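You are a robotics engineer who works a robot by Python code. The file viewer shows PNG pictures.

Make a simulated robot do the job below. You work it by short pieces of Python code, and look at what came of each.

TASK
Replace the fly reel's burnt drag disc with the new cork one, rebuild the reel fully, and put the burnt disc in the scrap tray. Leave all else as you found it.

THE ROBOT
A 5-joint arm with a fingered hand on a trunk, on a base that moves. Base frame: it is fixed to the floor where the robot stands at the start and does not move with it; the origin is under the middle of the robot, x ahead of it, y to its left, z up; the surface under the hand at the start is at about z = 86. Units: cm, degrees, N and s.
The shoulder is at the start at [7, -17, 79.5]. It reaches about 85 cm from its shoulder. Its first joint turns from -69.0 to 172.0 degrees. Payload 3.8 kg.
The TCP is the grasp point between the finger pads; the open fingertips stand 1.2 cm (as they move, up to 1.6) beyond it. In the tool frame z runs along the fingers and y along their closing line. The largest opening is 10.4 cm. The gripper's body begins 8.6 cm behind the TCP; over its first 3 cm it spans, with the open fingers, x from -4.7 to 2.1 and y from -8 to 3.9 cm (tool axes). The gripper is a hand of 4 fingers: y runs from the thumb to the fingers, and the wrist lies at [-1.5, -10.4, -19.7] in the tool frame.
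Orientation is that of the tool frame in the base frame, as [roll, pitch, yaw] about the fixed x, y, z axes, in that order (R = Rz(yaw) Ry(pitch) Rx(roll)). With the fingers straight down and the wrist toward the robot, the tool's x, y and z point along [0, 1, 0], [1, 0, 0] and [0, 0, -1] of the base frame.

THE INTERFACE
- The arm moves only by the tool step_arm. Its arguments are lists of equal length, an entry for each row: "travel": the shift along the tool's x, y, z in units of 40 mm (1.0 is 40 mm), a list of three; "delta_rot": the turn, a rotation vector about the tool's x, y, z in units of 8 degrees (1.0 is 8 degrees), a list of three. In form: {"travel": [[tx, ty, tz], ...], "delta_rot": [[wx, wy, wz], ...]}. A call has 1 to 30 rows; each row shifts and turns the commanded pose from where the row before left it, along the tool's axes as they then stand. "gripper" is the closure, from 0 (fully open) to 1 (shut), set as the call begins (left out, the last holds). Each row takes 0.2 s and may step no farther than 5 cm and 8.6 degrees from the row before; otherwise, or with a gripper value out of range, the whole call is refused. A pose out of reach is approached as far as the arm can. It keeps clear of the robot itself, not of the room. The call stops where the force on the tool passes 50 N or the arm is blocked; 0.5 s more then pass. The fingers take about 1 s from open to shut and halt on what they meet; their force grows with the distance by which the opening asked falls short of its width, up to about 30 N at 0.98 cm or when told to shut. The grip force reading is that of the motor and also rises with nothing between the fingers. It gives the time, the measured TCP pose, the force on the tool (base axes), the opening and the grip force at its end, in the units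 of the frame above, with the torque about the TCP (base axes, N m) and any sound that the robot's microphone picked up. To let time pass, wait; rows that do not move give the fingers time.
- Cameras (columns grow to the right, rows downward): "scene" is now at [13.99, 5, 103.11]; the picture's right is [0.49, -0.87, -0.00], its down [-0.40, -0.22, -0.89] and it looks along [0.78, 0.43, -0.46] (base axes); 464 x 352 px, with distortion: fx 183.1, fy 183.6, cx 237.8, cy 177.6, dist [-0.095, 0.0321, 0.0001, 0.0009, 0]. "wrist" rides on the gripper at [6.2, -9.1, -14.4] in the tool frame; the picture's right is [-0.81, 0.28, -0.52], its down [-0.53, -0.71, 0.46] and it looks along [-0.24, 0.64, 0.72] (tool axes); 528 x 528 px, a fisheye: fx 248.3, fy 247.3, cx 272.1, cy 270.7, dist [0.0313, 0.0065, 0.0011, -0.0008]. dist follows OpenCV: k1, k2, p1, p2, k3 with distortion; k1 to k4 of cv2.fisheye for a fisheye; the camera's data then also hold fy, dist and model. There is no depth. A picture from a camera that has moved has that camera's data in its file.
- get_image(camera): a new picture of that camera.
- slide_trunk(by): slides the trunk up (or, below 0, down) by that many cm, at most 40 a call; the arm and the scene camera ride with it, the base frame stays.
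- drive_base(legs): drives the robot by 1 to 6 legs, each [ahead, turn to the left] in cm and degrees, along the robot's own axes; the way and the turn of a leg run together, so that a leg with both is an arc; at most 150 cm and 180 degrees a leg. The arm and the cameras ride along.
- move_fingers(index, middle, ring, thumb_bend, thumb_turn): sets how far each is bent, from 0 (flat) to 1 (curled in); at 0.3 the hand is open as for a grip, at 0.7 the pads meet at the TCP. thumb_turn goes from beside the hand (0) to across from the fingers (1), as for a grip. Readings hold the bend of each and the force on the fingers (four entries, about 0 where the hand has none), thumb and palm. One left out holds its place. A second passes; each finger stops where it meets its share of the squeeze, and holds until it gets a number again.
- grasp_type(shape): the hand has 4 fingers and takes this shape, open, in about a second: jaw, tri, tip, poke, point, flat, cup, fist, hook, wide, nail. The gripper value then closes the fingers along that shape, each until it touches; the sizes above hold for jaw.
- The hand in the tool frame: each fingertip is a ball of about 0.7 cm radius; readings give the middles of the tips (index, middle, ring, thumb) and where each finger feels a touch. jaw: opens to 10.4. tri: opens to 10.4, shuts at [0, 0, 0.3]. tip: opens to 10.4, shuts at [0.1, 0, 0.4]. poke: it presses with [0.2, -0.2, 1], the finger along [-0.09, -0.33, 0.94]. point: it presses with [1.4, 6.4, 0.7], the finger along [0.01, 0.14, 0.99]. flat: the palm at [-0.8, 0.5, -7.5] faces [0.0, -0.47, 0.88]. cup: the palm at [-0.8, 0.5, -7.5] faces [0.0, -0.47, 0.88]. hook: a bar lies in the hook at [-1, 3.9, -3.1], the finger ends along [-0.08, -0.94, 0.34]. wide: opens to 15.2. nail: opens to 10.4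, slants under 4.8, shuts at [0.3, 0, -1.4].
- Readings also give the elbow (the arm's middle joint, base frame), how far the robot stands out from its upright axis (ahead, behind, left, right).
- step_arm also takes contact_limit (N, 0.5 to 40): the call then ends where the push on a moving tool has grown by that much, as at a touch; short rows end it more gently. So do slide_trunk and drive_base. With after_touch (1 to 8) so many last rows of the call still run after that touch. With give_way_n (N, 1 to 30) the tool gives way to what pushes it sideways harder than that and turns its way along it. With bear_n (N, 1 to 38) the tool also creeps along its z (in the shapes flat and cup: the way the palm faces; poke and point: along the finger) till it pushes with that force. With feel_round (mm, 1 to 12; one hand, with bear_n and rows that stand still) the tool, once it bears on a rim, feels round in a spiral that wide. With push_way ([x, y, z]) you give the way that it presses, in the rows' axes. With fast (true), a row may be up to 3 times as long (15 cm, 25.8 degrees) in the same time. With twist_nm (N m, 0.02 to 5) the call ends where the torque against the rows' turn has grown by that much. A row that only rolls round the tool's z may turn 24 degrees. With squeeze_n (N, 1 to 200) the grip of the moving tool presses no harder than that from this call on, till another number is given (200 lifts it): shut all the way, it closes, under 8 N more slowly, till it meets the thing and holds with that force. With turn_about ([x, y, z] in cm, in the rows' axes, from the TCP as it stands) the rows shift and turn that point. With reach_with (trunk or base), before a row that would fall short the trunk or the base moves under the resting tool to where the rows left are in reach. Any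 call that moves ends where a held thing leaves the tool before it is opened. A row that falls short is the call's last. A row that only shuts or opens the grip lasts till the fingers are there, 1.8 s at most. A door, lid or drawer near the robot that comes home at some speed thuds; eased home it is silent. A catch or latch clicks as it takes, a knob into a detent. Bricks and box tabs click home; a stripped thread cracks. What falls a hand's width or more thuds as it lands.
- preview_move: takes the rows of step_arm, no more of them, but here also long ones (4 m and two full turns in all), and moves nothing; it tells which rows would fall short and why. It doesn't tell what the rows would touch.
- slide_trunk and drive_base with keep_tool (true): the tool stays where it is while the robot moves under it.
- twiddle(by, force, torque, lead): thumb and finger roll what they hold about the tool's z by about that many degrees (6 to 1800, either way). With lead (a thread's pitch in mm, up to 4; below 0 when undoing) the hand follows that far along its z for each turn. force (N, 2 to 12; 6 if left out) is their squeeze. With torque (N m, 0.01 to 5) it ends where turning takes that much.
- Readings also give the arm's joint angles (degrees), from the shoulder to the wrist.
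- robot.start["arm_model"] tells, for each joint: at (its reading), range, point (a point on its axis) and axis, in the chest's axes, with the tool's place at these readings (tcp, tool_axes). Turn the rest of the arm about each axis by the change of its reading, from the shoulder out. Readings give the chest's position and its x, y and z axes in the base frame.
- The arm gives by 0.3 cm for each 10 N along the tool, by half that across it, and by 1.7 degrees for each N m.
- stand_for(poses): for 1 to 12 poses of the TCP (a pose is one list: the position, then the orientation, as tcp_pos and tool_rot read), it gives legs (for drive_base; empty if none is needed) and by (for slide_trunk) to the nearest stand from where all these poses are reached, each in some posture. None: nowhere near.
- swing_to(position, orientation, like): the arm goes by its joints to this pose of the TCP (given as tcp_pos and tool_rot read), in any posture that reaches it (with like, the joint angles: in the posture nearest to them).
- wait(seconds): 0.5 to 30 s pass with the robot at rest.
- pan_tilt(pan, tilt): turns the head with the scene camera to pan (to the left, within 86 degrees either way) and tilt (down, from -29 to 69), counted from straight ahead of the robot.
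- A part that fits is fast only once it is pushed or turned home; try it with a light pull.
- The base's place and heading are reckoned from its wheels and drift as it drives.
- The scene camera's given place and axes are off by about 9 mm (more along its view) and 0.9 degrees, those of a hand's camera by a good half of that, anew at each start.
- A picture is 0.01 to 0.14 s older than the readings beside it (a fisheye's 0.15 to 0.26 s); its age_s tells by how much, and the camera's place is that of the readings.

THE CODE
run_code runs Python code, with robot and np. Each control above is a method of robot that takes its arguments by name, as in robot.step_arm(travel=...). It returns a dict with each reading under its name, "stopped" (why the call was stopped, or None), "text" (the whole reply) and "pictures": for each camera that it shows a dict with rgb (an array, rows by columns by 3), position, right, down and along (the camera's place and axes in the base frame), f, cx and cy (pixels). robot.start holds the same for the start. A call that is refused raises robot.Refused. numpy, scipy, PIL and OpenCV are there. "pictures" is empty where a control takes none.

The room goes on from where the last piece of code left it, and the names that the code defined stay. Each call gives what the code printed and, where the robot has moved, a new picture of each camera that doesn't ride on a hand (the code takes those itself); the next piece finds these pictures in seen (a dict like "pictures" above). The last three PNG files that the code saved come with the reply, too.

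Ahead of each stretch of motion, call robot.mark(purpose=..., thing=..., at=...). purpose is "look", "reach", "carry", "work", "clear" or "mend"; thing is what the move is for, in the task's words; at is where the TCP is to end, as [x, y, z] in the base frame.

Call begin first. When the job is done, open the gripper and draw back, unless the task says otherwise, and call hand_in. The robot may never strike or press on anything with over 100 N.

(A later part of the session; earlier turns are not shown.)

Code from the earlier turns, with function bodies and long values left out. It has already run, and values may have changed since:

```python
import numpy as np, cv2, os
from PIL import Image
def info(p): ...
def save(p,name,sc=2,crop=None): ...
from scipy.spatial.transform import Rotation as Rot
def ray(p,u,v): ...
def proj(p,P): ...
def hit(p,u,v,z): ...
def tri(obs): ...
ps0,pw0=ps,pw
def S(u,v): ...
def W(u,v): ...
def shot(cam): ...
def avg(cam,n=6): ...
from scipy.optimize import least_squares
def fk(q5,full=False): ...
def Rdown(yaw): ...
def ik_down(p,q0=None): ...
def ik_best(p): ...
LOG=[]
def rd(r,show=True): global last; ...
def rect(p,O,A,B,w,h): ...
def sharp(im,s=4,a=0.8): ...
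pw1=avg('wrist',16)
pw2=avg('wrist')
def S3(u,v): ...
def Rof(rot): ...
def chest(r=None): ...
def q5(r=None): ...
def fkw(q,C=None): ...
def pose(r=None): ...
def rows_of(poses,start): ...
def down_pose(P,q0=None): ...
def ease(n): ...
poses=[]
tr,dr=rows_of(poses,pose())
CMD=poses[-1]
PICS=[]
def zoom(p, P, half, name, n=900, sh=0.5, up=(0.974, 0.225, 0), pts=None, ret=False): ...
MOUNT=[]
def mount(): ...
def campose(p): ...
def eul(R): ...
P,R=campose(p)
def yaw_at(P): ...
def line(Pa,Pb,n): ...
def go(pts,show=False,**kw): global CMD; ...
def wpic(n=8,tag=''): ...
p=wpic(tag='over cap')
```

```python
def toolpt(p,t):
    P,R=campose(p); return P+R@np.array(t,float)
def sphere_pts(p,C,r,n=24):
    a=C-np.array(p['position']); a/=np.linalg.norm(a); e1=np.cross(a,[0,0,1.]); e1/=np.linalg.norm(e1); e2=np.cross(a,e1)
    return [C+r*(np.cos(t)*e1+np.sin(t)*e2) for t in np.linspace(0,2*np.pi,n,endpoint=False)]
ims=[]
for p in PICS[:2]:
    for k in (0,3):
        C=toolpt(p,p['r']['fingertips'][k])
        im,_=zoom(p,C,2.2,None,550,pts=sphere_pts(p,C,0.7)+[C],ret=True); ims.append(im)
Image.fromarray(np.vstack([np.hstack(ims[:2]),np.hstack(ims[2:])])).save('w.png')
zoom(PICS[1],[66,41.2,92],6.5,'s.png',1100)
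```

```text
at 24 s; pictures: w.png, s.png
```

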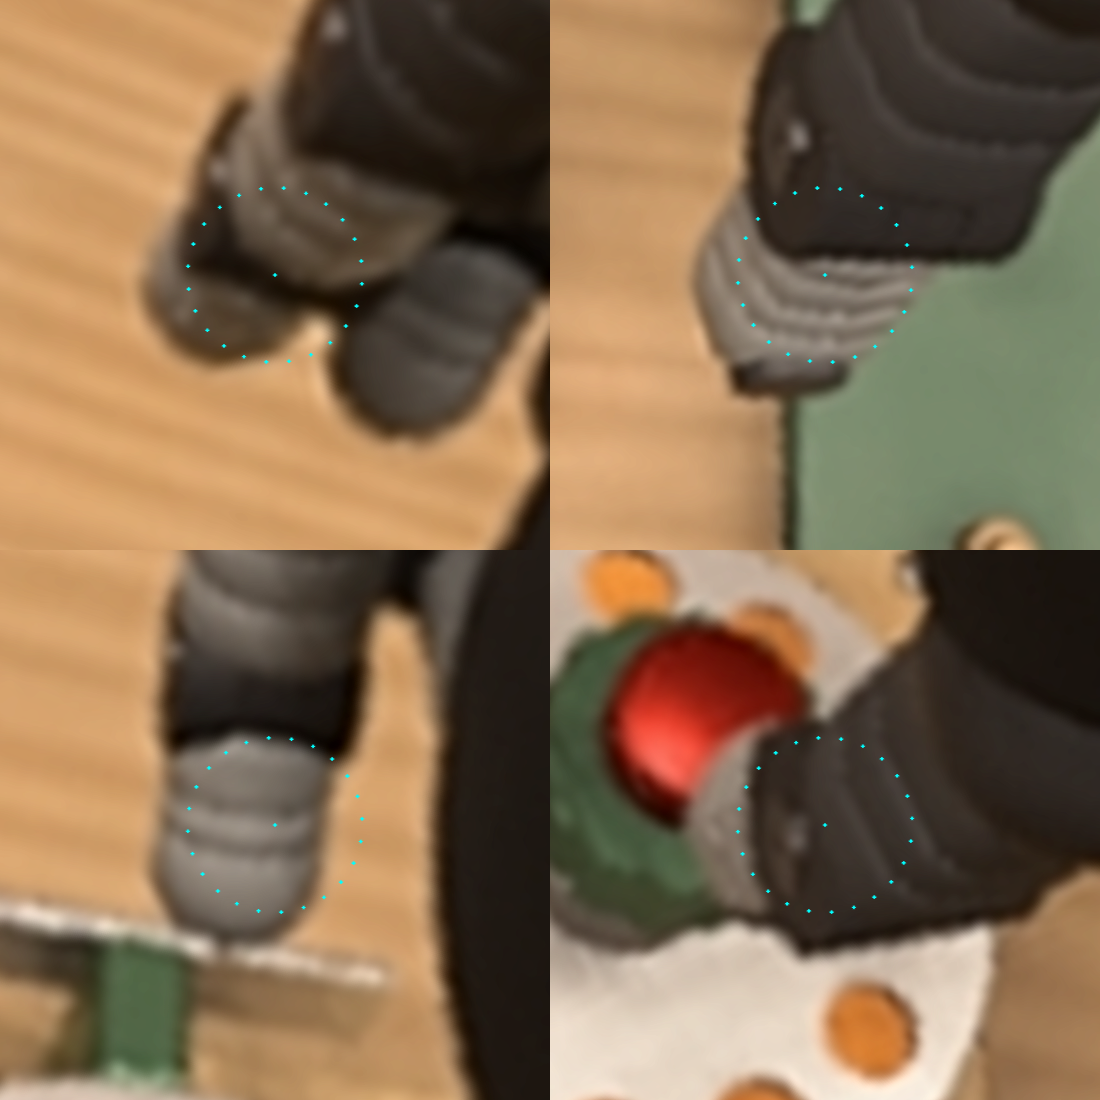

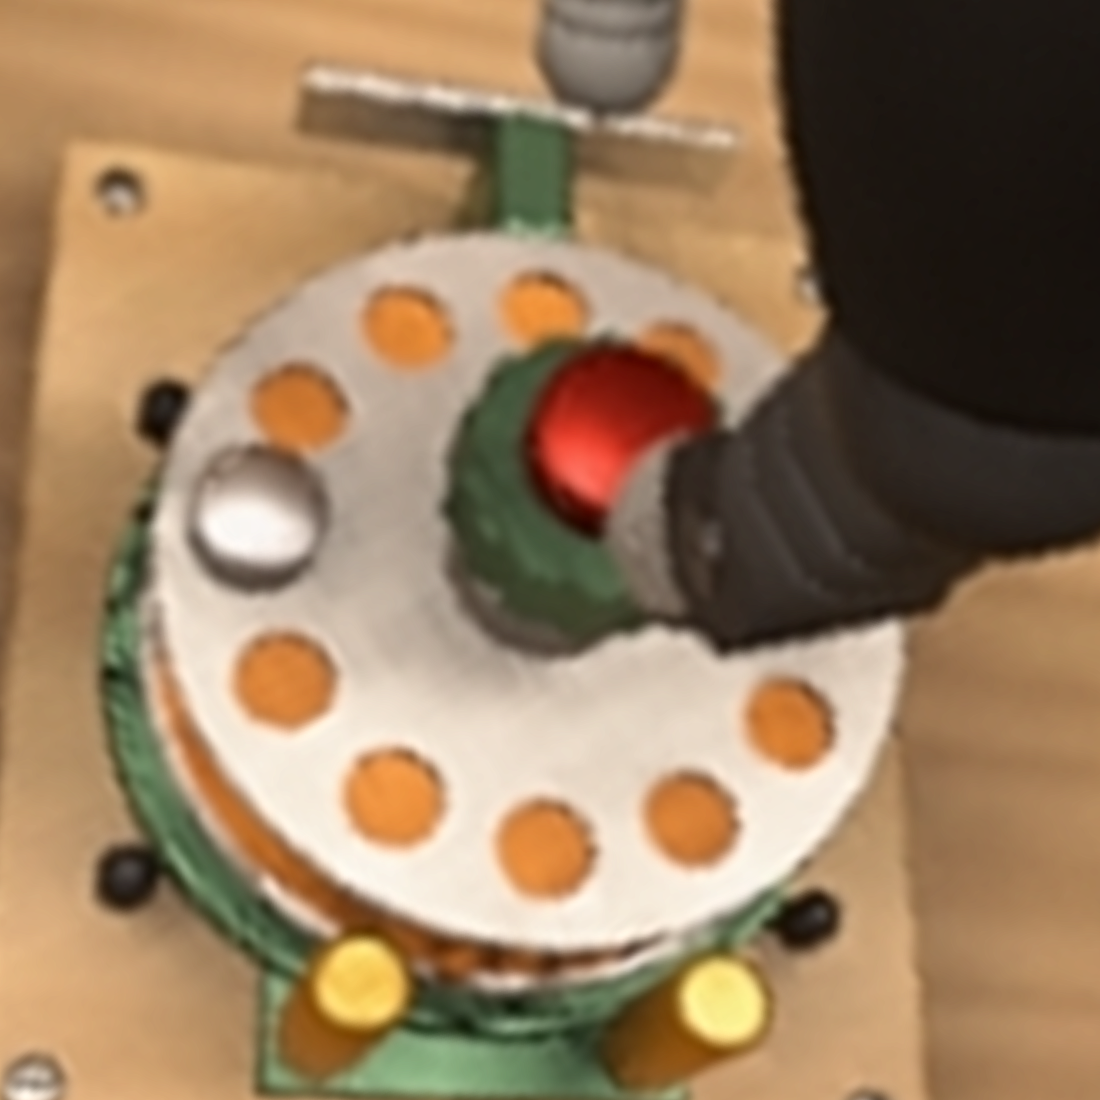

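```python
CAL=np.zeros(6)
def cal(p,c=None,off=None):
    c=CAL if c is None else c
    Rc_=Rot.from_matrix(np.c_[p['right'],p['down'],p['along']]).as_matrix()
    pos=np.array(p['position'])+Rc_@c[:3]; Rn=Rc_@Rot.from_rotvec(c[3:],degrees=True).as_matrix()
    if off is not None:
        Rz=Rot.from_euler('z',off[2],degrees=True).as_matrix(); pos=Rz@(pos-[70,20,0])+[70+off[0],20+off[1],0]; Rn=Rz@Rn
    q=dict(p); q['position']=pos; q['right'],q['down'],q['along']=Rn.T; q['raw']=p
    return q
def patch(p,P,half,n=81):
    o=np.array(p['position']); a=np.array(P,float)-o; D=np.linalg.norm(a); a/=D
    rt=np.cross(a,[0.974,0.225,0]); rt/=np.linalg.norm(rt); dn=np.cross(a,rt)
    g=np.linspace(-half,half,n); X,Y=np.meshgrid(g,g)
    Q=o+a*D+X[...,None]*rt+Y[...,None]*dn
    uv=proj(p,Q).astype(np.float32)
    return cv2.remap(p['rgb'].astype(np.float32),uv[...,0],uv[...,1],cv2.INTER_CUBIC),Q
from scipy import ndimage as ndi
def blob(p,P,r,kind,it=2):
    P=np.array(P,float)
    for _ in range(it):
        im,Q=patch(p,P,r*2.0); Rr,G,B=im[...,0],im[...,1],im[...,2]
        if kind=='hole': s=(Rr-B)/(Rr+G+B+1)
        elif kind=='peg': s=(Rr-G)/(Rr+G+1)
        elif kind=='dark': s=-(Rr+G+B)
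        n=s.shape[0]; yy,xx=np.mgrid[:n,:n]-n//2; rr=np.hypot(xx,yy)/(n//2)*2
        hi=np.percentile(s[rr<1.2],80); lo=np.median(s[(rr>1.4)&(rr<2)])
        m=ndi.binary_fill_holes(s>(hi+lo)/2); lab,k=ndi.label(m)
        if k==0: return None
        cnt=[((lab==i)&(rr<1.1)).sum() for i in range(1,k+1)]; m=lab==1+int(np.argmax(cnt))
        P=Q[m].mean(0)
    req=np.sqrt(m.sum()/np.pi)/(n//2)*2*r
    vis=np.clip(im,0,255).astype(np.uint8).copy(); vis[m^ndi.binary_erosion(m)]=(0,255,255)
    return proj(p,P),req,vis,bool(m[rr>1.95].any())
TH=np.radians(12.7); U=np.array([np.cos(TH),np.sin(TH),0]); V=np.array([-np.sin(TH),np.cos(TH),0]); Z=np.array([0,0,1.])
p0,p1=PICS[0],PICS[1]
FE={}
C0=np.array([65.9,41.1,91.4])
for k in range(12):
    if k in(3,9): continue
    a=np.radians(30*k); FE[f'h{k}']=[C0+3.58*(np.cos(a)*U+np.sin(a)*V),0.57,'hole']
G0=hit(p1,*W(625,945),87.3); print(G0)
for c,r_,rad in [(0,0,.85),(0,1,.85),(0,2,.6),(1,0,.85),(1,1,.85),(1,2,.85),(1,3,.85),(2,0,.6),(2,1,1.9),(2,2,.85),(4,1,.85),(4,2,.85)]:
    FE[f'p{c}{r_}']=[G0+6.7*(r_*U-c*V),rad,'peg']
def measure(p,names,off=None):
    out={};tiles=[]
    for n in names:
        X,rad,kind=FE[n]; b=blob(cal(p,off=off),X,rad,kind,3)
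        if b is None: continue
        t=cv2.resize(b[2],(110,110)); cv2.putText(t,n+' %.2f'%b[1],(2,12),0,0.4,(255,255,255),1); tiles.append(t)
        if not b[3]: out[n]=b[0]
    return out,tiles
def sheet(tiles,name,w=11):
    tiles=list(tiles)
    while len(tiles)%w: tiles.append(np.zeros_like(tiles[0]))
    Image.fromarray(np.vstack([np.hstack(tiles[i:i+w]) for i in range(0,len(tiles),w)])).save(name)
T=[];MM=[]
for p in (p0,p1,pw2,pw0,pw1):
    o,t=measure(p,list(FE)); MM.append(o); T+=t
sheet(T,'w.png')
```

```text
[62.64 22.49 87.3 ]
at 24 s; pictures: w.png
```

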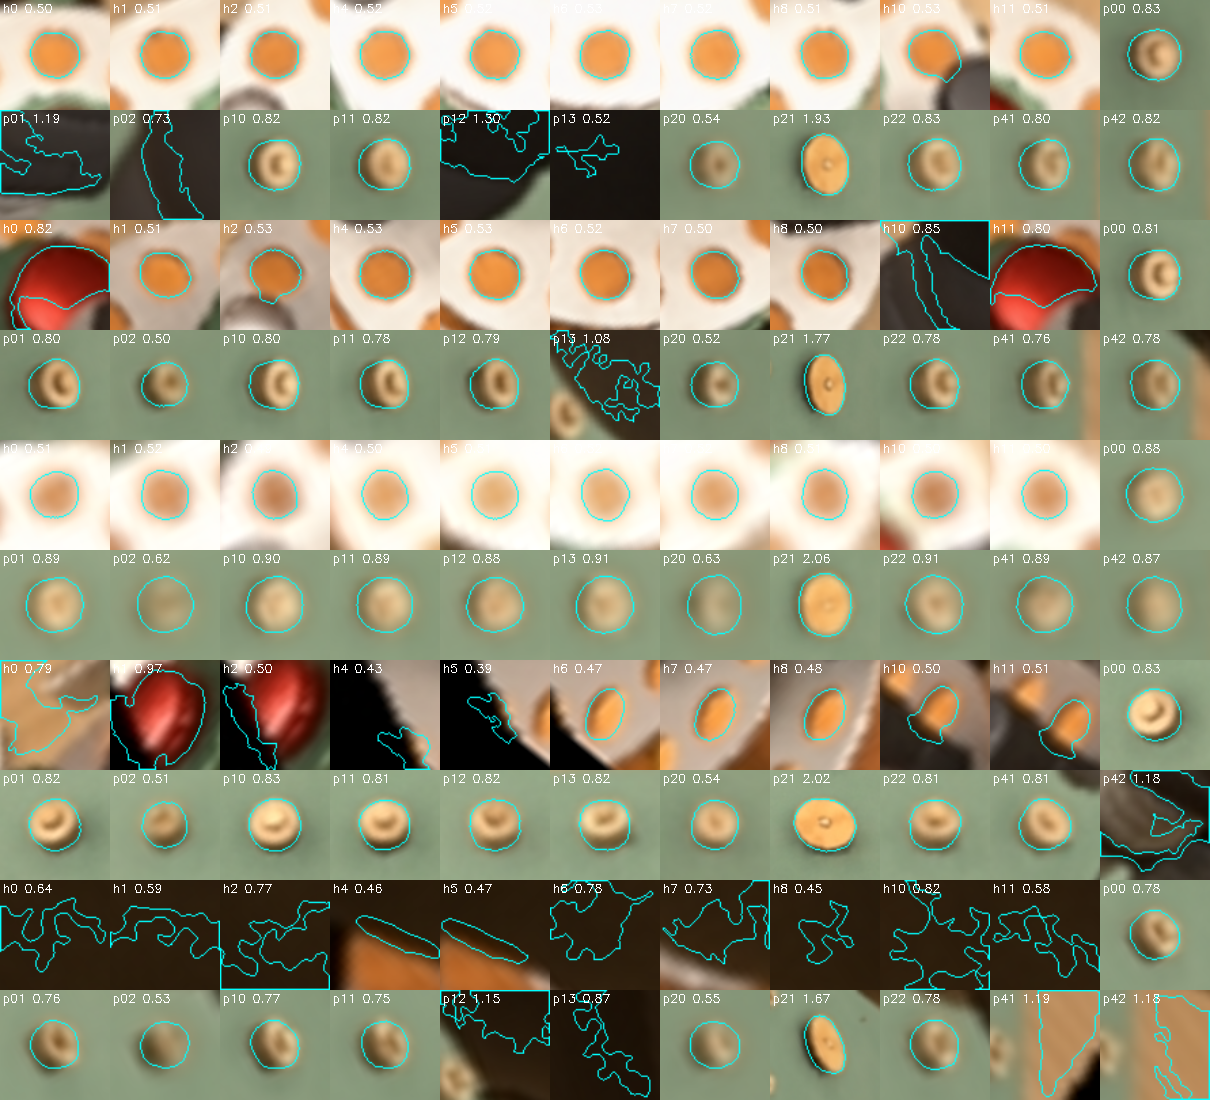

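```python
def blob(p,P,r,kind,it=2):
    P=np.array(P,float)
    for _ in range(it):
        im,Q=patch(p,P,r*2.0); Rr,G,B=im[...,0],im[...,1],im[...,2]
        if kind=='hole': s=(Rr-B)
        elif kind=='peg': s=np.minimum(Rr-G,28)
        elif kind=='dark': s=-(Rr+G+B)
        n=s.shape[0]; yy,xx=np.mgrid[:n,:n]-n//2; rr=np.hypot(xx,yy)/(n//2)*2
        hi=np.percentile(s[rr<1.2],80); lo=np.median(s[(rr>1.4)&(rr<2)])
        if kind=='peg':
            g=np.median(im[(rr>1.4)&(rr<2)],0); s=Rr-G*g[0]/g[1]; lo=0; hi=np.percentile(s[rr<1.2],80)*0.85
        m=ndi.binary_fill_holes(s>(hi+lo)/2); lab,k=ndi.label(m)
        if k==0: return None
        cnt=[((lab==i)&(rr<1.1)).sum() for i in range(1,k+1)]; m=lab==1+int(np.argmax(cnt))
        P=Q[m].mean(0)
    req=np.sqrt(m.sum()/np.pi)/(n//2)*2*r
    vis=np.clip(im,0,255).astype(np.uint8).copy(); vis[m^ndi.binary_erosion(m)]=(0,255,255)
    return proj(p,P),req,vis,bool(m[rr>1.95].any())
valid=['h0 h1 h2 h4 h5 h6 h7 h8 h11 p00 p10 p11 p20 p21 p22 p41 p42','h1 h2 h4 h5 h6 h7 h8 p00 p01 p02 p10 p11 p12 p20 p21 p22 p41 p42',' '.join(FE),'h6 h7 h8 p00 p01 p02 p10 p11 p12 p13 p20 p21 p22 p41','p00 p01 p02 p10 p11 p20 p21 p22']
OBS=[];T=[]
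for i,(p,v) in enumerate(zip((p0,p1,pw2,pw0,pw1),valid)):
    o,t=measure(p,v.split()); T+=t
    OBS.append((p,{0:None,1:None,2:None,3:0,4:1}[i],o))
sheet(T,'w.png')
POSN={}
def ba(verbose=True,prior=(0.4,0.4),sp=0.02,sr=0.03):
    global CAL,OFF
    names=sorted({n for _,_,o in OBS for n in o}); ix={n:i for i,n in enumerate(names)}
    nO=len(OBS)
    x0=np.r_[CAL,np.zeros(6),np.zeros(6*nO),np.concatenate([FE[n][0] for n in names])]
    def res(x,det=False):
        X=x[12+6*nO:].reshape(-1,3); r=[];d=[]
        for k,(p,g,o) in enumerate(OBS):
            pn=x[12+6*k:18+6*k]
            q=cal(p,x[:6]+pn,None if g is None else x[6+3*g:9+3*g]); ns=list(o)
            e=proj(q,X[[ix[n] for n in ns]])-np.array([o[n] for n in ns]); r.append(e.ravel()/0.15); d.append(e)
            r.append(pn/np.r_[[sp]*3,[sr]*3])
        r.append(x[:3]/prior[0]); r.append(x[3:6]/prior[1]); r.append(x[6:12]/2)
        for f in EXTRA: r.append(np.atleast_1d(f(x[:6])))
        return d if det else np.concatenate(r)
    s=least_squares(res,x0,loss='soft_l1',f_scale=1.5)
    cov=np.linalg.inv(s.jac.T@s.jac); sd=np.sqrt(np.diag(cov))
    CAL=s.x[:6].copy(); OFF=s.x[6:12]
    X=s.x[12+6*nO:].reshape(-1,3)
    for n in names: FE[n][0]=X[ix[n]].copy()
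    if verbose:
        with np.printoptions(precision=3):
            print('CAL',CAL,'sd',sd[:6],'off',OFF)
            print('rms',[round(float(np.sqrt((e**2).mean())),2) for e in res(s.x,True)])
            print('pose corr',np.abs(s.x[12:12+6*nO].reshape(-1,6)).max(0))
            if verbose>1:
                for n in names: print(n,X[ix[n]],sd[12+6*nO+3*ix[n]:][:3])
EXTRA=[]
ba(2)
```

```text
code16:43: RuntimeWarning: invalid value encountered in sqrt
  cov=np.linalg.inv(s.jac.T@s.jac); sd=np.sqrt(np.diag(cov))
CAL [-1.56  -0.039 -0.447 -0.511  0.849  0.53 ] sd [0.602 0.326 0.468 0.103 0.308 0.284] off [-0.791  0.118 -0.206  0.409  1.816 -0.272]
rms [0.11, 0.07, 0.07, 0.07, 0.08]
pose corr [0.025 0.079 0.094 0.029 0.276 0.052]
h0 [68.773 42.565 90.303] [0.348 0.456 0.652]
h1 [67.905 44.224 90.422] [0.351 0.452 0.65 ]
h10 [ 59.468  57.593 136.885] [nan nan nan]
h11 [68.656 40.713 90.324] [0.346 0.455 0.654]
h2 [66.345 45.244 90.363] [0.351 0.448 0.646]
h4 [62.835 44.495 90.365] [0.348 0.438 0.646]
h5 [61.796 42.917 90.426] [0.345 0.435 0.647]
h6 [61.672 41.072 90.507] [0.342 0.434 0.641]
h7 [62.515 39.42  90.497] [0.34  0.436 0.641]
h8 [64.077 38.409 90.494] [0.339 0.44  0.642]
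p00 [61.27  23.234 86.915] [0.335 0.431 0.642]
p01 [67.935 24.655 86.925] [0.336 0.45  0.646]
p02 [74.592 26.05  86.771] [0.337 0.474 0.651]
p10 [62.677 16.592 86.924] [0.343 0.435 0.643]
p11 [69.334 18.015 86.93 ] [0.343 0.456 0.647]
p12 [75.962 19.418 86.943] [0.342 0.481 0.651]
p13 [82.631 20.82  86.948] [0.344 0.509 0.657]
p20 [64.079  9.93  86.789] [0.356 0.442 0.644]
p21 [70.745 11.33  87.201] [0.355 0.463 0.648]
p22 [77.387 12.774 86.925] [0.353 0.488 0.652]
p41 [73.554 -1.954 86.922] [0.391 0.487 0.651]
p42 [80.266 -0.61  86.849] [0.389 0.525 0.66 ]
at 24 s; pictures: w.png
```

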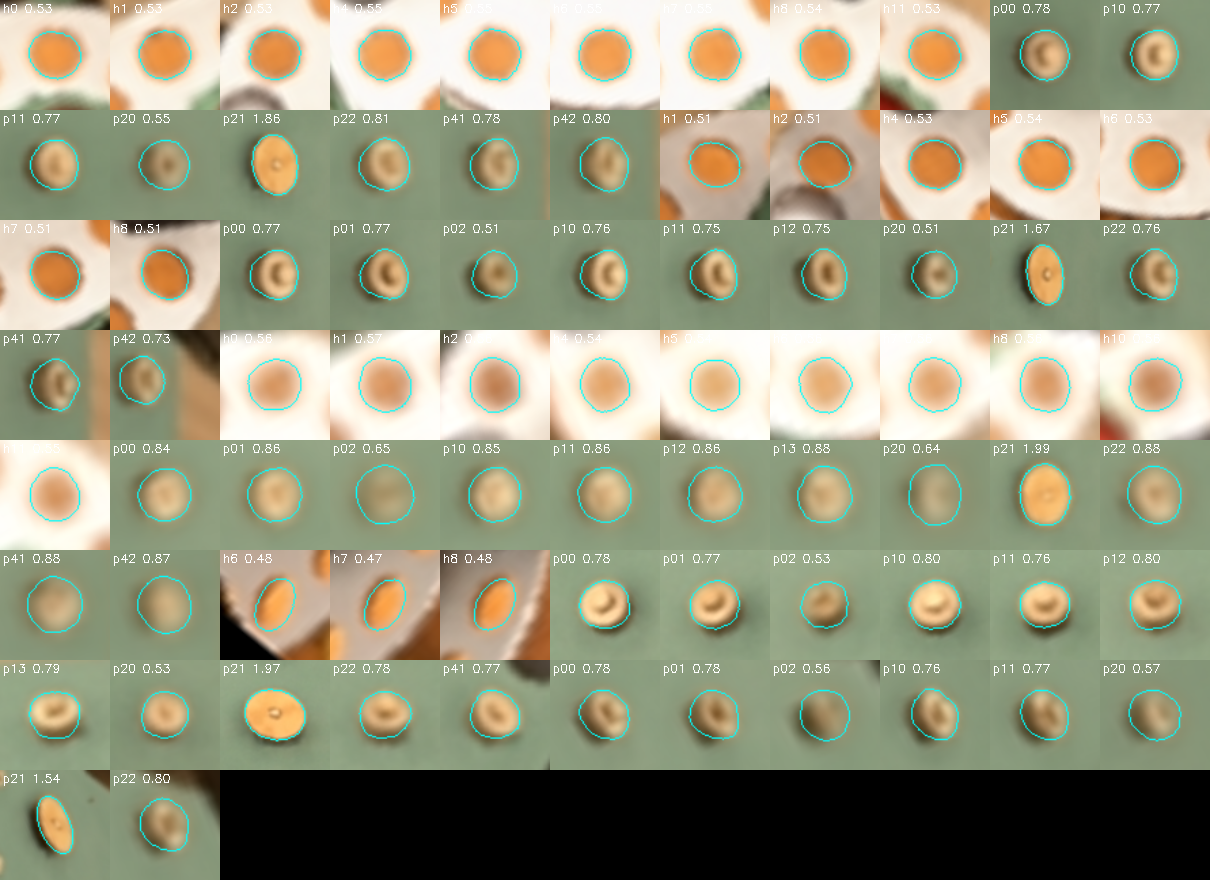

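```python
TIPOBS=[]
def tipobs(p,k,x,y,sd):
    C=toolpt(p,p['r']['fingertips'][k]); back=zoom(p,C,2.2,None,550)
    TIPOBS.append((p,C,np.array(back(x,y)),sd))
tipobs(p0,0,230,278,1.0); tipobs(p1,0,236,300,1.0); tipobs(p0,3,238,295,1.5)
EXTRA=[lambda c: np.concatenate([(proj(cal(p,c),C)-uv)/sd for p,C,uv,sd in TIPOBS])]
LEVEL=[[n for n in FE if n[0]=='h'],['p00','p01','p10','p11','p12','p13','p22','p41','p42']]
def ba(verbose=True,prior=(0.35,0.35),sp=0.015,sr=0.02):
    global CAL,OFF
    cnt={}
    for _,_,o in OBS:
        for n in o: cnt[n]=cnt.get(n,0)+1
    names=sorted(n for n in cnt if cnt[n]>1); ix={n:i for i,n in enumerate(names)}
    nO=len(OBS)
    x0=np.r_[CAL,np.zeros(6),np.zeros(6*nO),np.concatenate([FE[n][0] for n in names])]
    def res(x,det=False):
        X=x[12+6*nO:].reshape(-1,3); r=[];d=[]
        for k,(p,g,o) in enumerate(OBS):
            pn=x[12+6*k:18+6*k]
            q=cal(p,x[:6]+pn,None if g is None else x[6+3*g:9+3*g]); ns=[n for n in o if n in ix]
            e=proj(q,X[[ix[n] for n in ns]])-np.array([o[n] for n in ns]); d.append(e)
            e=e.ravel()/0.2; r.append(np.sign(e)*np.sqrt(2*4*(np.sqrt(1+e*e/4)-1)))
            r.append(pn/np.r_[[sp]*3,[sr]*3])
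        r.append(x[:3]/prior[0]); r.append(x[3:6]/prior[1]); r.append(x[6:12]/2)
        for L in LEVEL:
            z=X[[ix[n] for n in L if n in ix],2]; r.append((z-z.mean())/0.02)
        for f in EXTRA: r.append(np.atleast_1d(f(x[:6])))
        return d if det else np.concatenate(r)
    s=least_squares(res,x0)
    cov=np.linalg.inv(s.jac.T@s.jac); sd=np.sqrt(np.diag(cov))
    CAL=s.x[:6].copy(); OFF=s.x[6:12]
    X=s.x[12+6*nO:].reshape(-1,3)
    for n in names: FE[n][0]=X[ix[n]].copy()
    if verbose:
        with np.printoptions(precision=3):
            print('CAL',CAL,'sd',sd[:6],'off',OFF)
            print('rms',[round(float(np.sqrt((e**2).mean())),2) for e in res(s.x,True)])
            print('pose corr',np.abs(s.x[12:12+6*nO].reshape(-1,6)).max(0),'tips',EXTRA[0](CAL))
            if verbose>1:
                for n in names: print(n,X[ix[n]],sd[12+6*nO+3*ix[n]:][:3])
CAL=np.zeros(6); ba(2)
def circfit(X):
    X=np.array(X); A=np.c_[2*X[:,:2],np.ones(len(X))]; s=np.linalg.lstsq(A,(X[:,:2]**2).sum(1),rcond=None)[0]
    return s[:2],np.sqrt(s[2]+s[0]**2+s[1]**2),X[:,2].mean()
print(circfit([FE[n][0] for n in FE if n[0]=='h' and n!='h10']))
```

```text
CAL [-0.241 -0.446 -0.831 -0.802  1.638  1.299] sd [0.056 0.059 0.144 0.051 0.113 0.101] off [-1.23   0.527 -0.314  0.094  1.993 -0.247]
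rms [0.27, 0.1, 0.15, 0.1, 0.16]
pose corr [0.024 0.07  0.019 0.046 0.047 0.022] tips [-1.032  2.166  0.628  0.365  4.369 -2.775]
h0 [69.378 41.697 91.702] [0.104 0.066 0.143]
h1 [68.605 43.374 91.705] [0.104 0.061 0.142]
h11 [69.236 39.859 91.703] [0.102 0.066 0.143]
h2 [67.039 44.417 91.702] [0.102 0.06  0.142]
h4 [63.528 43.736 91.701] [0.098 0.057 0.143]
h5 [62.481 42.182 91.703] [0.096 0.057 0.143]
h6 [62.345 40.338 91.711] [0.095 0.057 0.142]
h7 [63.154 38.675 91.711] [0.095 0.058 0.142]
h8 [64.696 37.637 91.713] [0.095 0.059 0.142]
p00 [61.62  22.575 88.186] [0.095 0.069 0.145]
p01 [68.314 23.854 88.203] [0.1   0.072 0.145]
p02 [74.991 25.118 88.09 ] [0.107 0.079 0.146]
p10 [62.902 15.92  88.189] [0.101 0.077 0.145]
p11 [69.588 17.202 88.204] [0.104 0.08  0.145]
p12 [76.266 18.45  88.213] [0.111 0.088 0.145]
p13 [83.007 19.734 88.209] [0.122 0.099 0.145]
p20 [64.193  9.221 88.018] [0.109 0.089 0.151]
p21 [70.875 10.492 88.478] [0.113 0.092 0.149]
p22 [77.562 11.791 88.21 ] [0.115 0.098 0.145]
p41 [73.455 -2.861 88.197] [0.129 0.117 0.146]
p42 [80.14  -1.547 88.202] [0.132 0.136 0.145]
(array([65.86, 41.03]), np.float64(3.5836085717716033), np.float64(91.70559159861696))
at 24 s; pictures: none, as the robot has not moved
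```

```python
r=rd(robot.wait(seconds=0.5))
p2=wpic(tag='over cap again')
o,t=measure(p2,valid[1].split())
print({n:np.round(o[n]-OBS[1][2][n],2).tolist() for n in o})
with np.printoptions(precision=4):
    for p in (p1,p2): print(p['position'],p['right'],p['down'],p['along'],p['age_s'])
```

```text
time: 25.0
tcp_pos: [66.13, 41.42, 98.9]
tool_rot: [-179.9, -0.2, 111.0]
contact_force: [0.2, 0.5, 0.5]
mean force: [0.03, -0.07, -0.72]
torque: [-0.01, 0.03, -0.05]
opening: 3.96
gripper_force: 0.0
shape: tip
bend: [0.55, 0.93, 0.95, 0.55, 1.0]
finger forces: [0.0, 0.0, 0.0, 0.0, 0.1, 0.0]
fingertips: [[-0.02, 2.66, 0.34], [-0.99, -0.37, -4.75], [-2.46, -0.71, -5.54], [0.04, -2.77, 0.36]]
joint angles: [14.1, -1.3, 0.0, 117.4, 0.0, -94.5, -1.8]
elbow: [34.91, 28.46, 102.19]
trunk travel left (down, up): [-79.8, 14.2]
robot x, y, heading: [12.19, 38.02, 19.3]
stands out: [56.7, 27.2, 30.9, 30.9]
chest position: [12.58, 38.11, 134.38]
chest axes: [[0.9441, 0.3296, 0.0], [-0.3296, 0.9441, 0.0002], [0.0001, -0.0001, 1.0]]
head pan, tilt: [-20.1, 57.9]
pic 2 over cap again tool [66.04 41.52 98.95] [-179.93   -0.21  111.02] cmd [66.3 41.3 99. ] [180.     0.   110.93]
{'h1': [-0.55, 0.16], 'h2': [-0.28, 0.05], 'h4': [-0.26, 0.08], 'h5': [-0.28, 0.05], 'h6': [-0.45, -0.07], 'h7': [-0.62, 0.01], 'h8': [-0.41, -0.06], 'p00': [-0.32, -0.13], 'p01': [-0.34, -0.09], 'p02': [-0.59, -0.19], 'p10': [-0.35, -0.21], 'p11': [-0.29, -0.08], 'p12': [-0.4, -0.06], 'p20': [-0.35, -0.16], 'p21': [-0.35, -0.14], 'p22': [-0.36, -0.09], 'p41': [-0.25, -0.13]}
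[ 55.3   44.1  113.36] [ 0.5496 -0.659   0.5136] [-0.4755 -0.7521 -0.4562] [ 0.6869  0.0065 -0.7267] 0.225
[ 55.3   44.1  113.38] [ 0.549  -0.6594  0.5136] [-0.4758 -0.7518 -0.4565] [ 0.6872  0.0062 -0.7265] 0.233
at 25 s; pictures: scene
```

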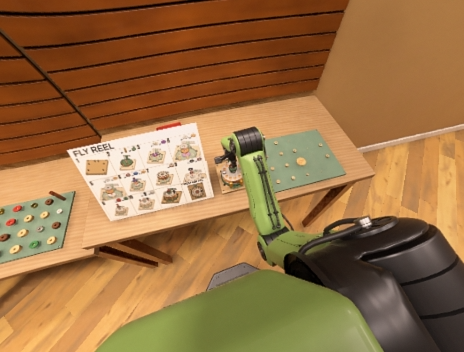

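```python
OBS[1]=(p2,None,o)
TIPOBS.pop(1); tipobs(p2,0,236,300,1.0)
import types
def ba(verbose=True,prior=(0.35,0.35),sp=0.05,sr=0.06,spx=0.2):
    global CAL,OFF,PN,GRID
    cnt={}
    for _,_,o in OBS:
        for n in o: cnt[n]=cnt.get(n,0)+1
    names=sorted(n for n in cnt if cnt[n]>1); ix={n:i for i,n in enumerate(names)}
    nO=len(OBS)
    x0=np.r_[CAL,np.zeros(6),np.zeros(6*nO),np.concatenate([FE[n][0] for n in names])]
    gn=[n for n in names if n[0]=='p']; A=[]
    for n in gn:
        c,r_=int(n[1]),int(n[2]); A+= [[1,0,r_,c],[0,1,-c,r_]]
    A=np.array(A,float); Ai=np.linalg.pinv(A)
    def res(x,det=False):
        X=x[12+6*nO:].reshape(-1,3); r=[];d=[]
        for k,(p,g,o) in enumerate(OBS):
            pn=x[12+6*k:18+6*k]
            q=cal(p,x[:6]+pn,None if g is None else x[6+3*g:9+3*g]); ns=[n for n in o if n in ix]
            e=proj(q,X[[ix[n] for n in ns]])-np.array([o[n] for n in ns]); d.append(e)
            e=e.ravel()/spx; r.append(np.sign(e)*np.sqrt(2*4*(np.sqrt(1+e*e/4)-1)))
            r.append(pn/np.r_[[sp]*3,[sr]*3])
        r.append(x[:3]/prior[0]); r.append(x[3:6]/prior[1]); r.append(x[6:12]/2)
        for L in LEVEL:
            z=X[[ix[n] for n in L if n in ix],2]; r.append((z-z.mean())/0.02)
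        b=X[[ix[n] for n in gn],:2].ravel(); r.append((b-A@(Ai@b))/0.02)
        for f in EXTRA: r.append(np.atleast_1d(f(x[:6])))
        return d if det else np.concatenate(r)
    s=least_squares(res,x0)
    cov=np.linalg.inv(s.jac.T@s.jac); sd=np.sqrt(np.diag(cov))
    CAL=s.x[:6].copy(); OFF=s.x[6:12]; PN=s.x[12:12+6*nO].reshape(-1,6)
    X=s.x[12+6*nO:].reshape(-1,3)
    GRID=Ai@X[[ix[n] for n in gn],:2].ravel()
    for n in names: FE[n][0]=X[ix[n]].copy()
    if verbose:
        with np.printoptions(precision=3):
            print('CAL',CAL,'sd',sd[:6],'off',OFF,'cost',s.cost)
            print('rms',[round(float(np.sqrt((e**2).mean())),2) for e in res(s.x,True)])
            print('tips',EXTRA[0](CAL),'grid',GRID,np.hypot(*GRID[2:]),np.degrees(np.arctan2(GRID[3],GRID[2])),'pegz',FE['p00'][0][2])
            print('holes',circfit([FE[n][0] for n in names if n[0]=='h']))
            if verbose>1: print(PN)
for sp,sr in ((0.05,0.06),(0.12,0.12),(0.3,0.2)):
    CAL=np.zeros(6); ba(2,sp=sp,sr=sr)
```

```text
CAL [ 0.064 -0.213 -0.123 -0.503  0.855  0.514] sd [0.063 0.068 0.179 0.107 0.141 0.157] off [-0.463  0.315 -0.189 -0.071  1.026 -0.225] cost 42.622781457710346
rms [0.09, 0.05, 0.08, 0.08, 0.08]
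tips [-0.544  0.809  1.485 -0.836  0.232 -0.214] grid [62.392 22.148  6.67   1.418] 6.818562828527553 12.000628404692977 pegz 87.46322867137594
holes (array([66.324, 40.787]), np.float64(3.604199676239255), np.float64(91.02669751322321))
[[ 0.049 -0.221 -0.068  0.115  0.146  0.   ]
 [-0.01   0.125 -0.014 -0.07  -0.04   0.022]
 [-0.011  0.043 -0.016 -0.044 -0.037 -0.022]
 [-0.034  0.03   0.047 -0.035  0.004 -0.028]
 [-0.023  0.02   0.032  0.02  -0.057  0.05 ]]
CAL [ 0.156 -0.081  0.096 -0.217  0.585  0.148] sd [0.066 0.079 0.184 0.158 0.158 0.199] off [-0.047  0.277 -0.192 -0.005  0.547 -0.22 ] cost 18.510910987071526
rms [0.06, 0.05, 0.07, 0.07, 0.04]
tips [-0.246  0.521  0.401 -0.256  0.208 -0.308] grid [62.763 22.03   6.656  1.479] 6.818150150899047 12.531061716982931 pegz 87.27951366127954
holes (array([66.531, 40.716]), np.float64(3.6105500600550986), np.float64(90.83610293311152))
[[ 0.074 -0.291 -0.055  0.146  0.192  0.025]
 [ 0.036  0.121 -0.013 -0.075 -0.047  0.024]
 [-0.062  0.087 -0.076 -0.088 -0.046 -0.045]
 [-0.048  0.041  0.066 -0.04   0.024 -0.044]
 [-0.039  0.032  0.055  0.034 -0.067  0.066]]
CAL [ 0.186 -0.011  0.149 -0.035  0.477 -0.043] sd [0.07  0.087 0.185 0.191 0.173 0.226] off [ 0.198  0.21  -0.2    0.016  0.325 -0.213] cost 11.326481452409856
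rms [0.06, 0.05, 0.06, 0.07, 0.04]
tips [-0.069  0.509 -0.015 -0.187  0.242 -0.32 ] grid [62.973 21.958  6.656  1.514] 6.8264195980873525 12.811458709891554 pegz 87.20681931128304
holes (array([66.653, 40.681]), np.float64(3.6156332277517347), np.float64(90.76450078589218))
[[ 0.112 -0.33  -0.019  0.17   0.214  0.036]
 [ 0.093  0.1    0.019 -0.089 -0.07   0.015]
 [-0.151  0.142 -0.161 -0.064  0.011 -0.073]
 [-0.049  0.035  0.066 -0.055  0.031 -0.056]
 [-0.052  0.037  0.072  0.037 -0.059  0.063]]
at 25 s; pictures: none, as the robot has not moved
```

```python
CAL=np.zeros(6); ba(1,sp=0.2,sr=0.15)
def camk(k):
    p,g,o=OBS[k]; return cal(p,CAL+PN[k],None if g is None else OFF[3*g:3*g+3])
def toolof(q):
    t,Rm=mount(); Rc_=np.c_[q['right'],q['down'],q['along']]
    Rn=Rm@Rot.from_rotvec(CAL[3:],degrees=True).as_matrix(); tn=t+Rm@CAL[:3]
    R=Rc_@Rn.T; return np.array(q['position'])-R@tn,R
def circ(C,r,n=36,a0=0,a1=360,N=None):
    t=np.radians(np.linspace(a0,a1,n,endpoint=(a1-a0)<360)); e1,e2=U,V
    if N is not None:
        e1=U-N*(U@N); e1/=np.linalg.norm(e1); e2=np.cross(N,e1)
    return np.array(C,float)+r*(np.cos(t)[:,None]*e1+np.sin(t)[:,None]*e2)
AXY=circfit([FE[n][0] for n in FE if n[0]=='h' and n!='h10'])[0]
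def ax(z): return np.r_[AXY,z]
for k in (0,1): print(toolof(camk(k))[0],eul(toolof(camk(k))[1]))
pts=np.vstack([circ(ax(94.6),0.97),circ(ax(93.85),1.62),circ(ax(90.85),4.7,72)])
ims=[zoom(camk(k),ax(93),3.3,None,600,pts=pts,ret=True,up=(0,0,1))[0] for k in (0,1,3,2)]
Image.fromarray(np.vstack([np.hstack(ims[:2]),np.hstack(ims[2:])])).save('w.png')
```

```text
CAL [ 0.176 -0.036  0.134 -0.103  0.516  0.024] sd [0.068 0.084 0.185 0.177 0.165 0.215] off [ 0.106  0.249 -0.196  0.013  0.408 -0.215] cost 13.754609650275285
rms [0.06, 0.05, 0.06, 0.07, 0.04]
tips [-0.134  0.504  0.123 -0.194  0.227 -0.318] grid [62.892 21.994  6.654  1.501] 6.82084276787661 12.712180126842332 pegz 87.24019123524698
holes (array([66.603, 40.698]), np.float64(3.612925753136769), np.float64(90.79544364276418))
[ 67.14  36.12 107.98] [179.76   0.    97.84]
[66.   41.39 98.92] [-179.84   -0.24  110.99]
at 25 s; pictures: w.png
```

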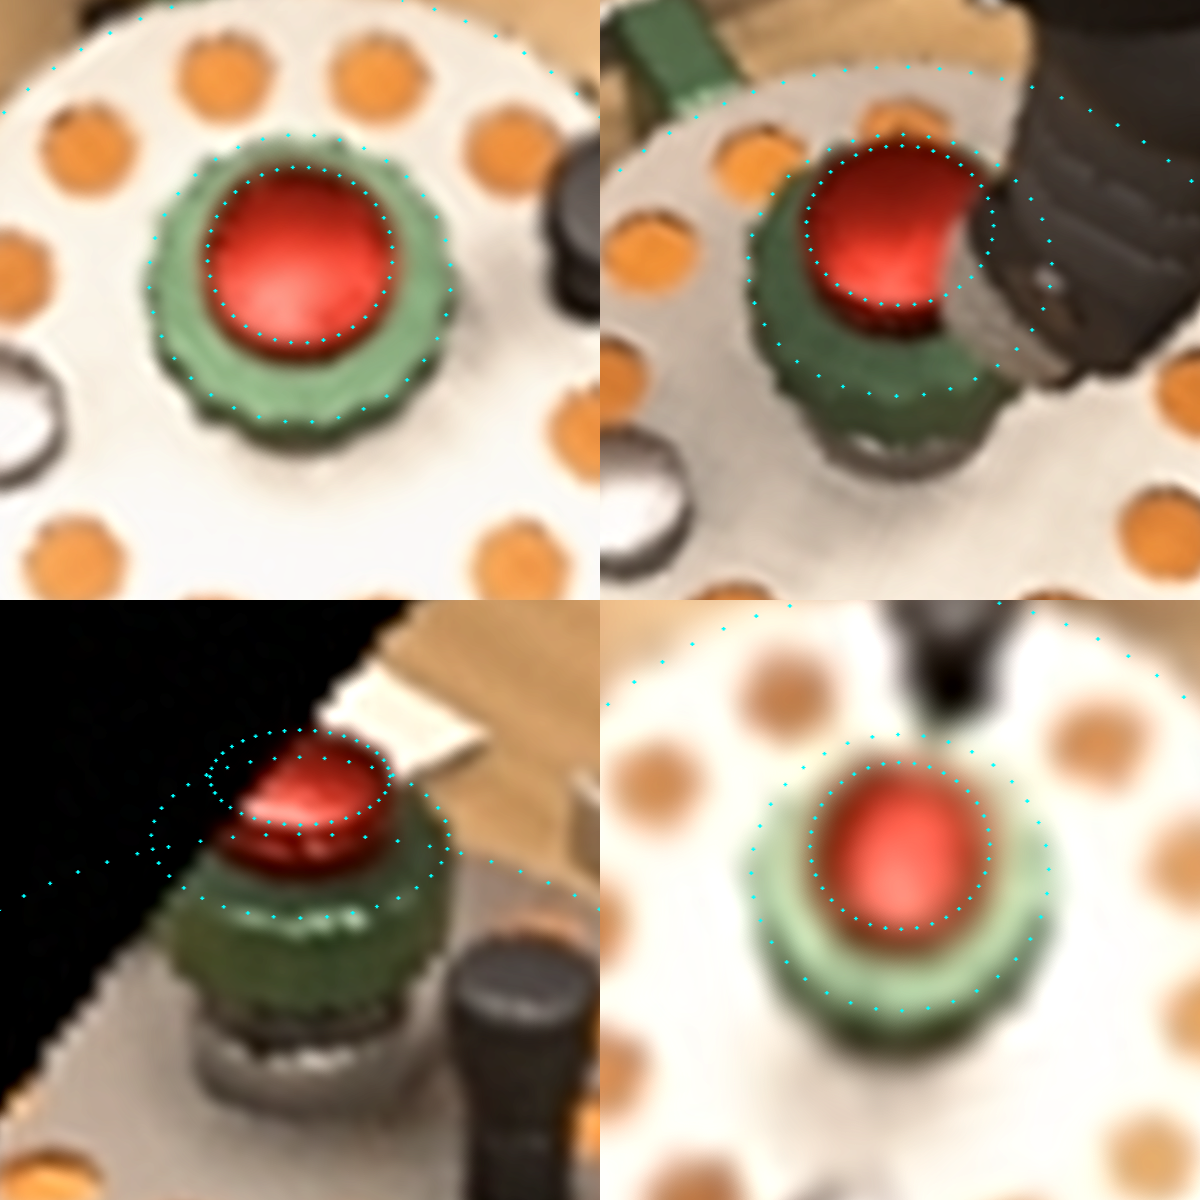

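```python
def autoobs(p,q,names=None,tol=0.12):
    out={};tiles=[]
    for n in (names or FE):
        if n in GONE: continue
        X,rad,kind=FE[n]; uv=proj(q,X)
        if np.hypot(uv[0]-264,uv[1]-264)>285 or min(uv)<8 or max(uv)>520: continue
        b=blob(q,X,rad,kind,3)
        if b is None or b[3]: continue
        im=b[2].astype(float); n_=81; yy,xx=np.mgrid[:81,:81]-40; ring=(np.hypot(xx,yy)>27)&(np.hypot(xx,yy)<33)
        br=im.sum(2)[ring]
        ok=np.percentile(br,5)>0.62*np.median(br) and np.median(br)>250
        d=np.linalg.norm(b[0]-uv); exp=EXPR.get(n,rad*0.92)
        ok=ok and d<9 and abs(b[1]/exp-1)<tol
        if kind=='peg': ok=ok and np.percentile((im[...,1]-im[...,0])[ring],5)>0
        if ok: out[n]=b[0]
        t=cv2.resize(b[2],(110,110)); cv2.putText(t,n+' %.2f'%b[1],(2,12),0,0.4,(255,255,255) if ok else (255,0,0),1); tiles.append(t)
    return out,tiles
GONE={'h10'}; EXPR={'p21':1.85}
def pnp(p,o,sp=0.25,sr=0.15):
    ns=list(o); X=np.array([FE[n][0] for n in ns]); uv=np.array([o[n] for n in ns])
    def res(x):
        e=(proj(cal(p,CAL+x),X)-uv).ravel()/0.15
        return np.r_[np.sign(e)*np.sqrt(8*(np.sqrt(1+e*e/4)-1)),x/np.r_[[sp]*3,[sr]*3]]
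    s=least_squares(res,np.zeros(6)); q=cal(p,CAL+s.x)
    sd=np.sqrt(np.diag(np.linalg.inv(s.jac.T@s.jac)))
    return q,np.sqrt(((proj(q,X)-uv)**2).mean()),s.x,sd
def locate(p,add=False,dbg=None):
    q=cal(p); o,t=autoobs(p,q)
    if len(o)>=3:
        q,rms,x,sd=pnp(p,o); o,t=autoobs(p,q); q,rms,x,sd=pnp(p,o)
    else: rms,x,sd=-1,np.zeros(6),np.ones(6)
    if dbg: sheet(t,dbg)
    P,R=toolof(q); p['q']=q; p['P']=P; p['R']=R; p['o']=o
    print('loc n',len(o),'rms %.2f'%rms,'tool',P,eul(R),'-cmd',P-p['cmd'][0],'-read',P-np.array(p['r']['tcp_pos']),'-cam',P-campose(p)[0],'sd',sd[:3])
    if add: OBS.append((p,None,o))
    return q
def st(r=None):
    r=r or last
    ex={k:v for k,v in r.items() if k not in KNOWN}
    print('t',r['time'],'stopped',r['stopped'],'tcp',r['tcp_pos'],r['tool_rot'],'F',r['contact_force'],'open',r['opening'],'gf',r['gripper_force'],'ff',r['finger forces'],'tips',r['fingertips'][0],r['fingertips'][3],'chestz',r['chest position'][2],ex)
KNOWN=set(LOG[0])|{'pictures','text',"joints allow a turn about the tool's z of"}
def here(n=2): return [CMD[0].copy() for _ in range(n)]
robot.mark(purpose='reach',thing='fly reel (red cap)',at=[66.8,40.65,95.1])
tg=np.array([66.88,40.62,95.12])
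pts=[np.array([66.6,40.95,98.4]),np.array([66.85,40.66,97.4]),np.r_[tg[:2],96.4],np.r_[tg[:2],95.6],tg,tg,tg]
r=go(pts); st()
p=wpic(tag='around cap'); q=locate(p,True,'s.png')
tips=[p['P']+p['R']@np.array(last['fingertips'][k]) for k in (0,3)]; print(tips,np.mean(tips,0),AXY)
zoom(q,ax(94),4,'w.png',900,pts=np.vstack([circ(ax(94.6),1.03)]+[sphere_pts(q,t,0.7) for t in tips]))
```

```text
t 26.4 stopped None tcp [66.81, 40.84, 95.07] [-179.8, -0.1, 109.2] F [-0.2, -0.5, 0.2] open 3.96 gf 0.0 ff [0.0, 0.1, 0.0, 0.0, 0.0, 0.1] tips [-0.02, 2.66, 0.34] [0.04, -2.77, 0.36] chestz 134.38 {'mean force': [0.06, -0.26, 0.01]}
pic 3 around cap tool [66.78 40.7  94.94] [-179.89   -0.    109.24] cmd [66.88 40.62 95.12] [180.     0.   109.09]
loc n 12 rms 0.10 tool [66.69 40.73 94.96] [-179.7    -0.15  109.14] -cmd [-0.19  0.11 -0.16] -read [-0.12 -0.11 -0.11] -cam [-0.09  0.03  0.02] sd [0.03 0.02 0.03]
[array([69.21, 41.58, 94.6 ]), array([64.06, 39.86, 94.61])] [66.63 40.72 94.61] [66.6 40.7]
at 26 s; pictures: scene, s.png, w.png
```

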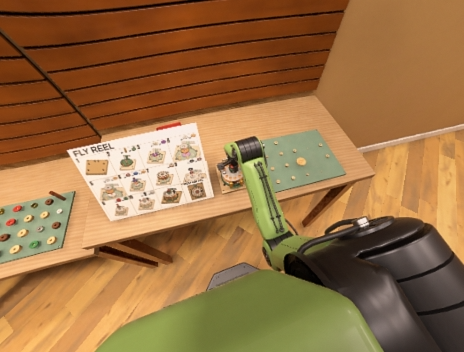

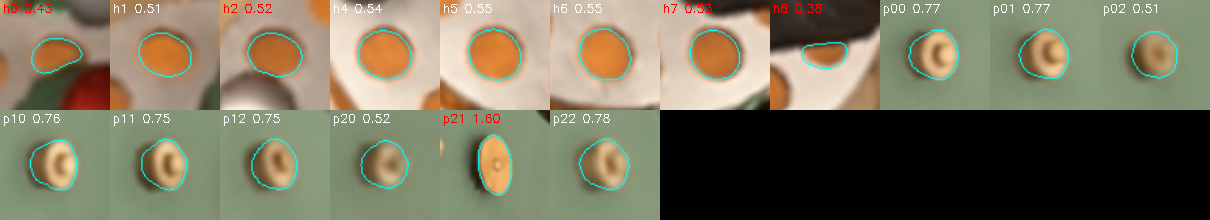

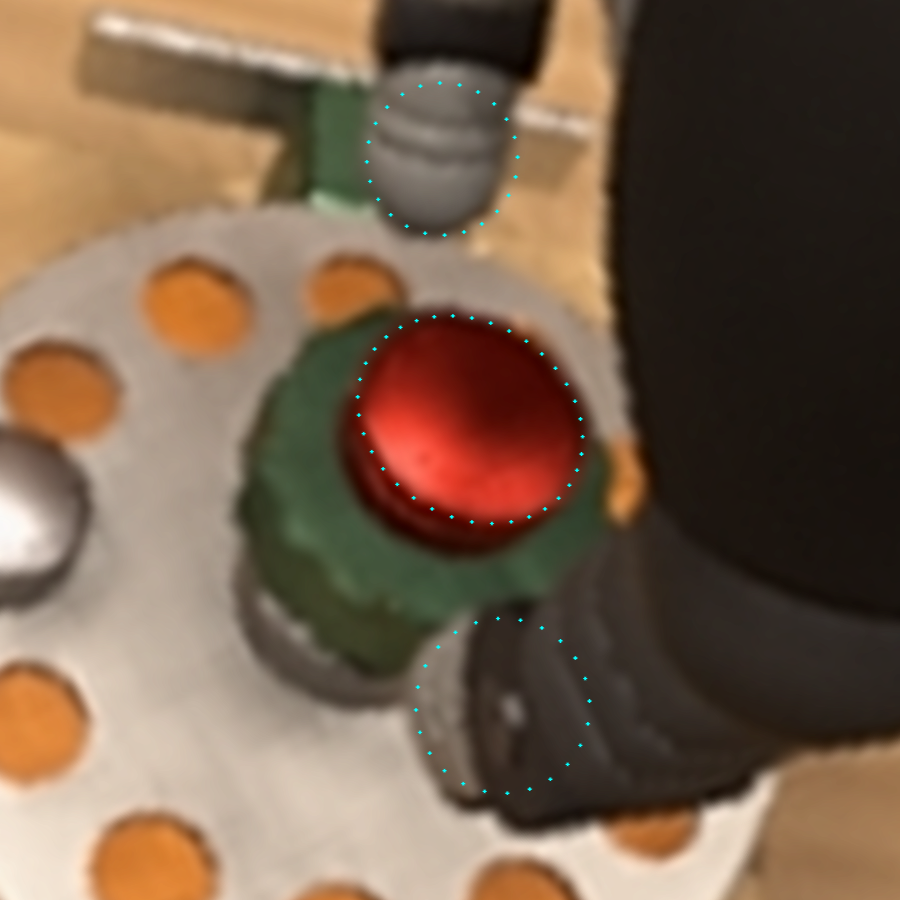

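```python
robot.mark(purpose='work',thing='fly reel (pinch and lift off the red cap)',at=[66.8,40.7,97.5])
r=go(here(1),show=True,gripper=1.0,squeeze_n=6); st()
```

```text
time: 27.9
tcp_pos: [66.84, 40.71, 95.2]
tool_rot: [-179.9, -0.1, 109.2]
contact_force: [0.1, 0.5, 2.9]
torque: [-0.02, -0.01, -0.02]
opening: 2.33
gripper_force: 5.3
shape: tip
bend: [0.64, 0.96, 0.98, 0.6, 1.0]
finger forces: [2.7, 0.0, 0.0, 0.1, 2.5, 0.0]
fingertips: [[0.0, 1.51, 0.3], [-0.94, -0.42, -5.21], [-2.52, -0.72, -6.05], [-0.04, -1.92, 0.3]]
touch: [[-0.09, 1.33, 0.89], -, -, [0.1, -1.62, 0.72]]
joint angles: [11.1, 0.0, 0.0, 112.5, 0.0, -86.7, 0.1]
elbow: [33.51, 27.52, 101.59]
joints allow a turn about the tool's z of: [0.0, 0.0]
trunk travel left (down, up): [-79.8, 14.2]
robot x, y, heading: [12.19, 38.02, 19.3]
stands out: [56.4, 27.2, 30.9, 30.9]
chest position: [12.54, 38.11, 134.38]
chest axes: [[0.9441, 0.3296, 0.0003], [-0.3296, 0.9441, 0.0], [-0.0003, -0.0001, 1.0]]
head pan, tilt: [-20.1, 57.9]
t 27.9 stopped None tcp [66.84, 40.71, 95.2] [-179.9, -0.1, 109.2] F [0.1, 0.5, 2.9] open 2.33 gf 5.3 ff [2.7, 0.0, 0.0, 0.1, 2.5, 0.0] tips [0.0, 1.51, 0.3] [-0.04, -1.92, 0.3] chestz 134.38 {'touch': [[-0.09, 1.33, 0.89], None, None, [0.1, -1.62, 0.72]]}
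at 28 s; pictures: scene
```

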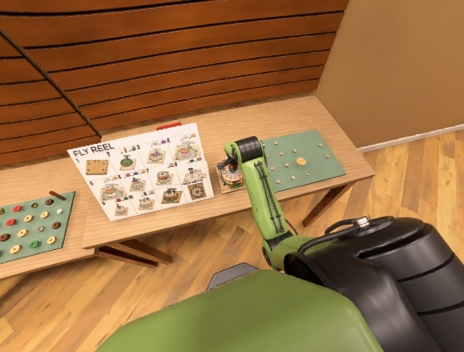

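```python
def showtips(p,C,half,name='w.png',n=800,extra=None,ret=False):
    q=p['q']; tips=[p['P']+p['R']@np.array(p['r']['fingertips'][k]) for k in (0,3)]
    print('tips',tips,'mid',np.mean(tips,0))
    pts=[sphere_pts(q,t,0.7) for t in tips]
    if extra is not None: pts.append(extra)
    return zoom(q,C,half,name,n,pts=np.vstack(pts),ret=ret)
p=wpic(tag='cap pinched'); q=locate(p)
showtips(p,ax(94),3.5,'s.png',extra=circ(ax(94.6),1.03))
tg=CMD[0]+[0,0,0.25]
r=go([tg,tg,tg,tg]); st()
p=wpic(tag='cap pinched2'); q=locate(p)
showtips(p,ax(94),3.5,'w.png',extra=circ(ax(94.6),1.03))
```

```text
pic 4 cap pinched tool [66.74 40.87 95.19] [179.99  -0.05 109.2 ] cmd [66.88 40.62 95.12] [-180.     0.   109.1]
loc n 13 rms 0.11 tool [66.68 40.73 95.08] [-179.8    -0.16  109.14] -cmd [-0.2   0.11 -0.04] -read [-0.16  0.02 -0.12] -cam [-0.06 -0.14 -0.1 ] sd [0.03 0.02 0.03]
tips [array([68.11, 41.22, 94.78]), array([64.88, 40.06, 94.79])] mid [66.49 40.64 94.79]
t 29.2 stopped None tcp [66.8, 40.74, 95.35] [-179.9, -0.1, 109.2] F [-0.4, 0.1, 1.6] open 1.8 gf 2.8 ff [3.5, 0.0, 0.0, 0.0, 3.0, 0.0] tips [-0.05, 1.37, 0.38] [-0.04, -1.92, 0.3] chestz 134.38 {'mean force': [0.17, -0.31, -0.28], 'touch': [[-0.12, 1.38, 1.0], None, None, [0.07, -1.27, 0.4]]}
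pic 5 cap pinched2 tool [66.81 40.71 95.19] [-179.95   -0.1   109.18] cmd [66.88 40.62 95.37] [180.     0.   109.08]
loc n 14 rms 0.12 tool [66.68 40.7  95.24] [-179.84   -0.18  109.16] -cmd [-0.2   0.08 -0.13] -read [-0.12 -0.04 -0.11] -cam [-0.13 -0.01  0.04] sd [0.03 0.02 0.03]
tips [array([67.99, 41.1 , 94.85]), array([64.88, 40.03, 94.94])] mid [66.43 40.57 94.9 ]
at 29 s; pictures: scene, s.png, w.png
```

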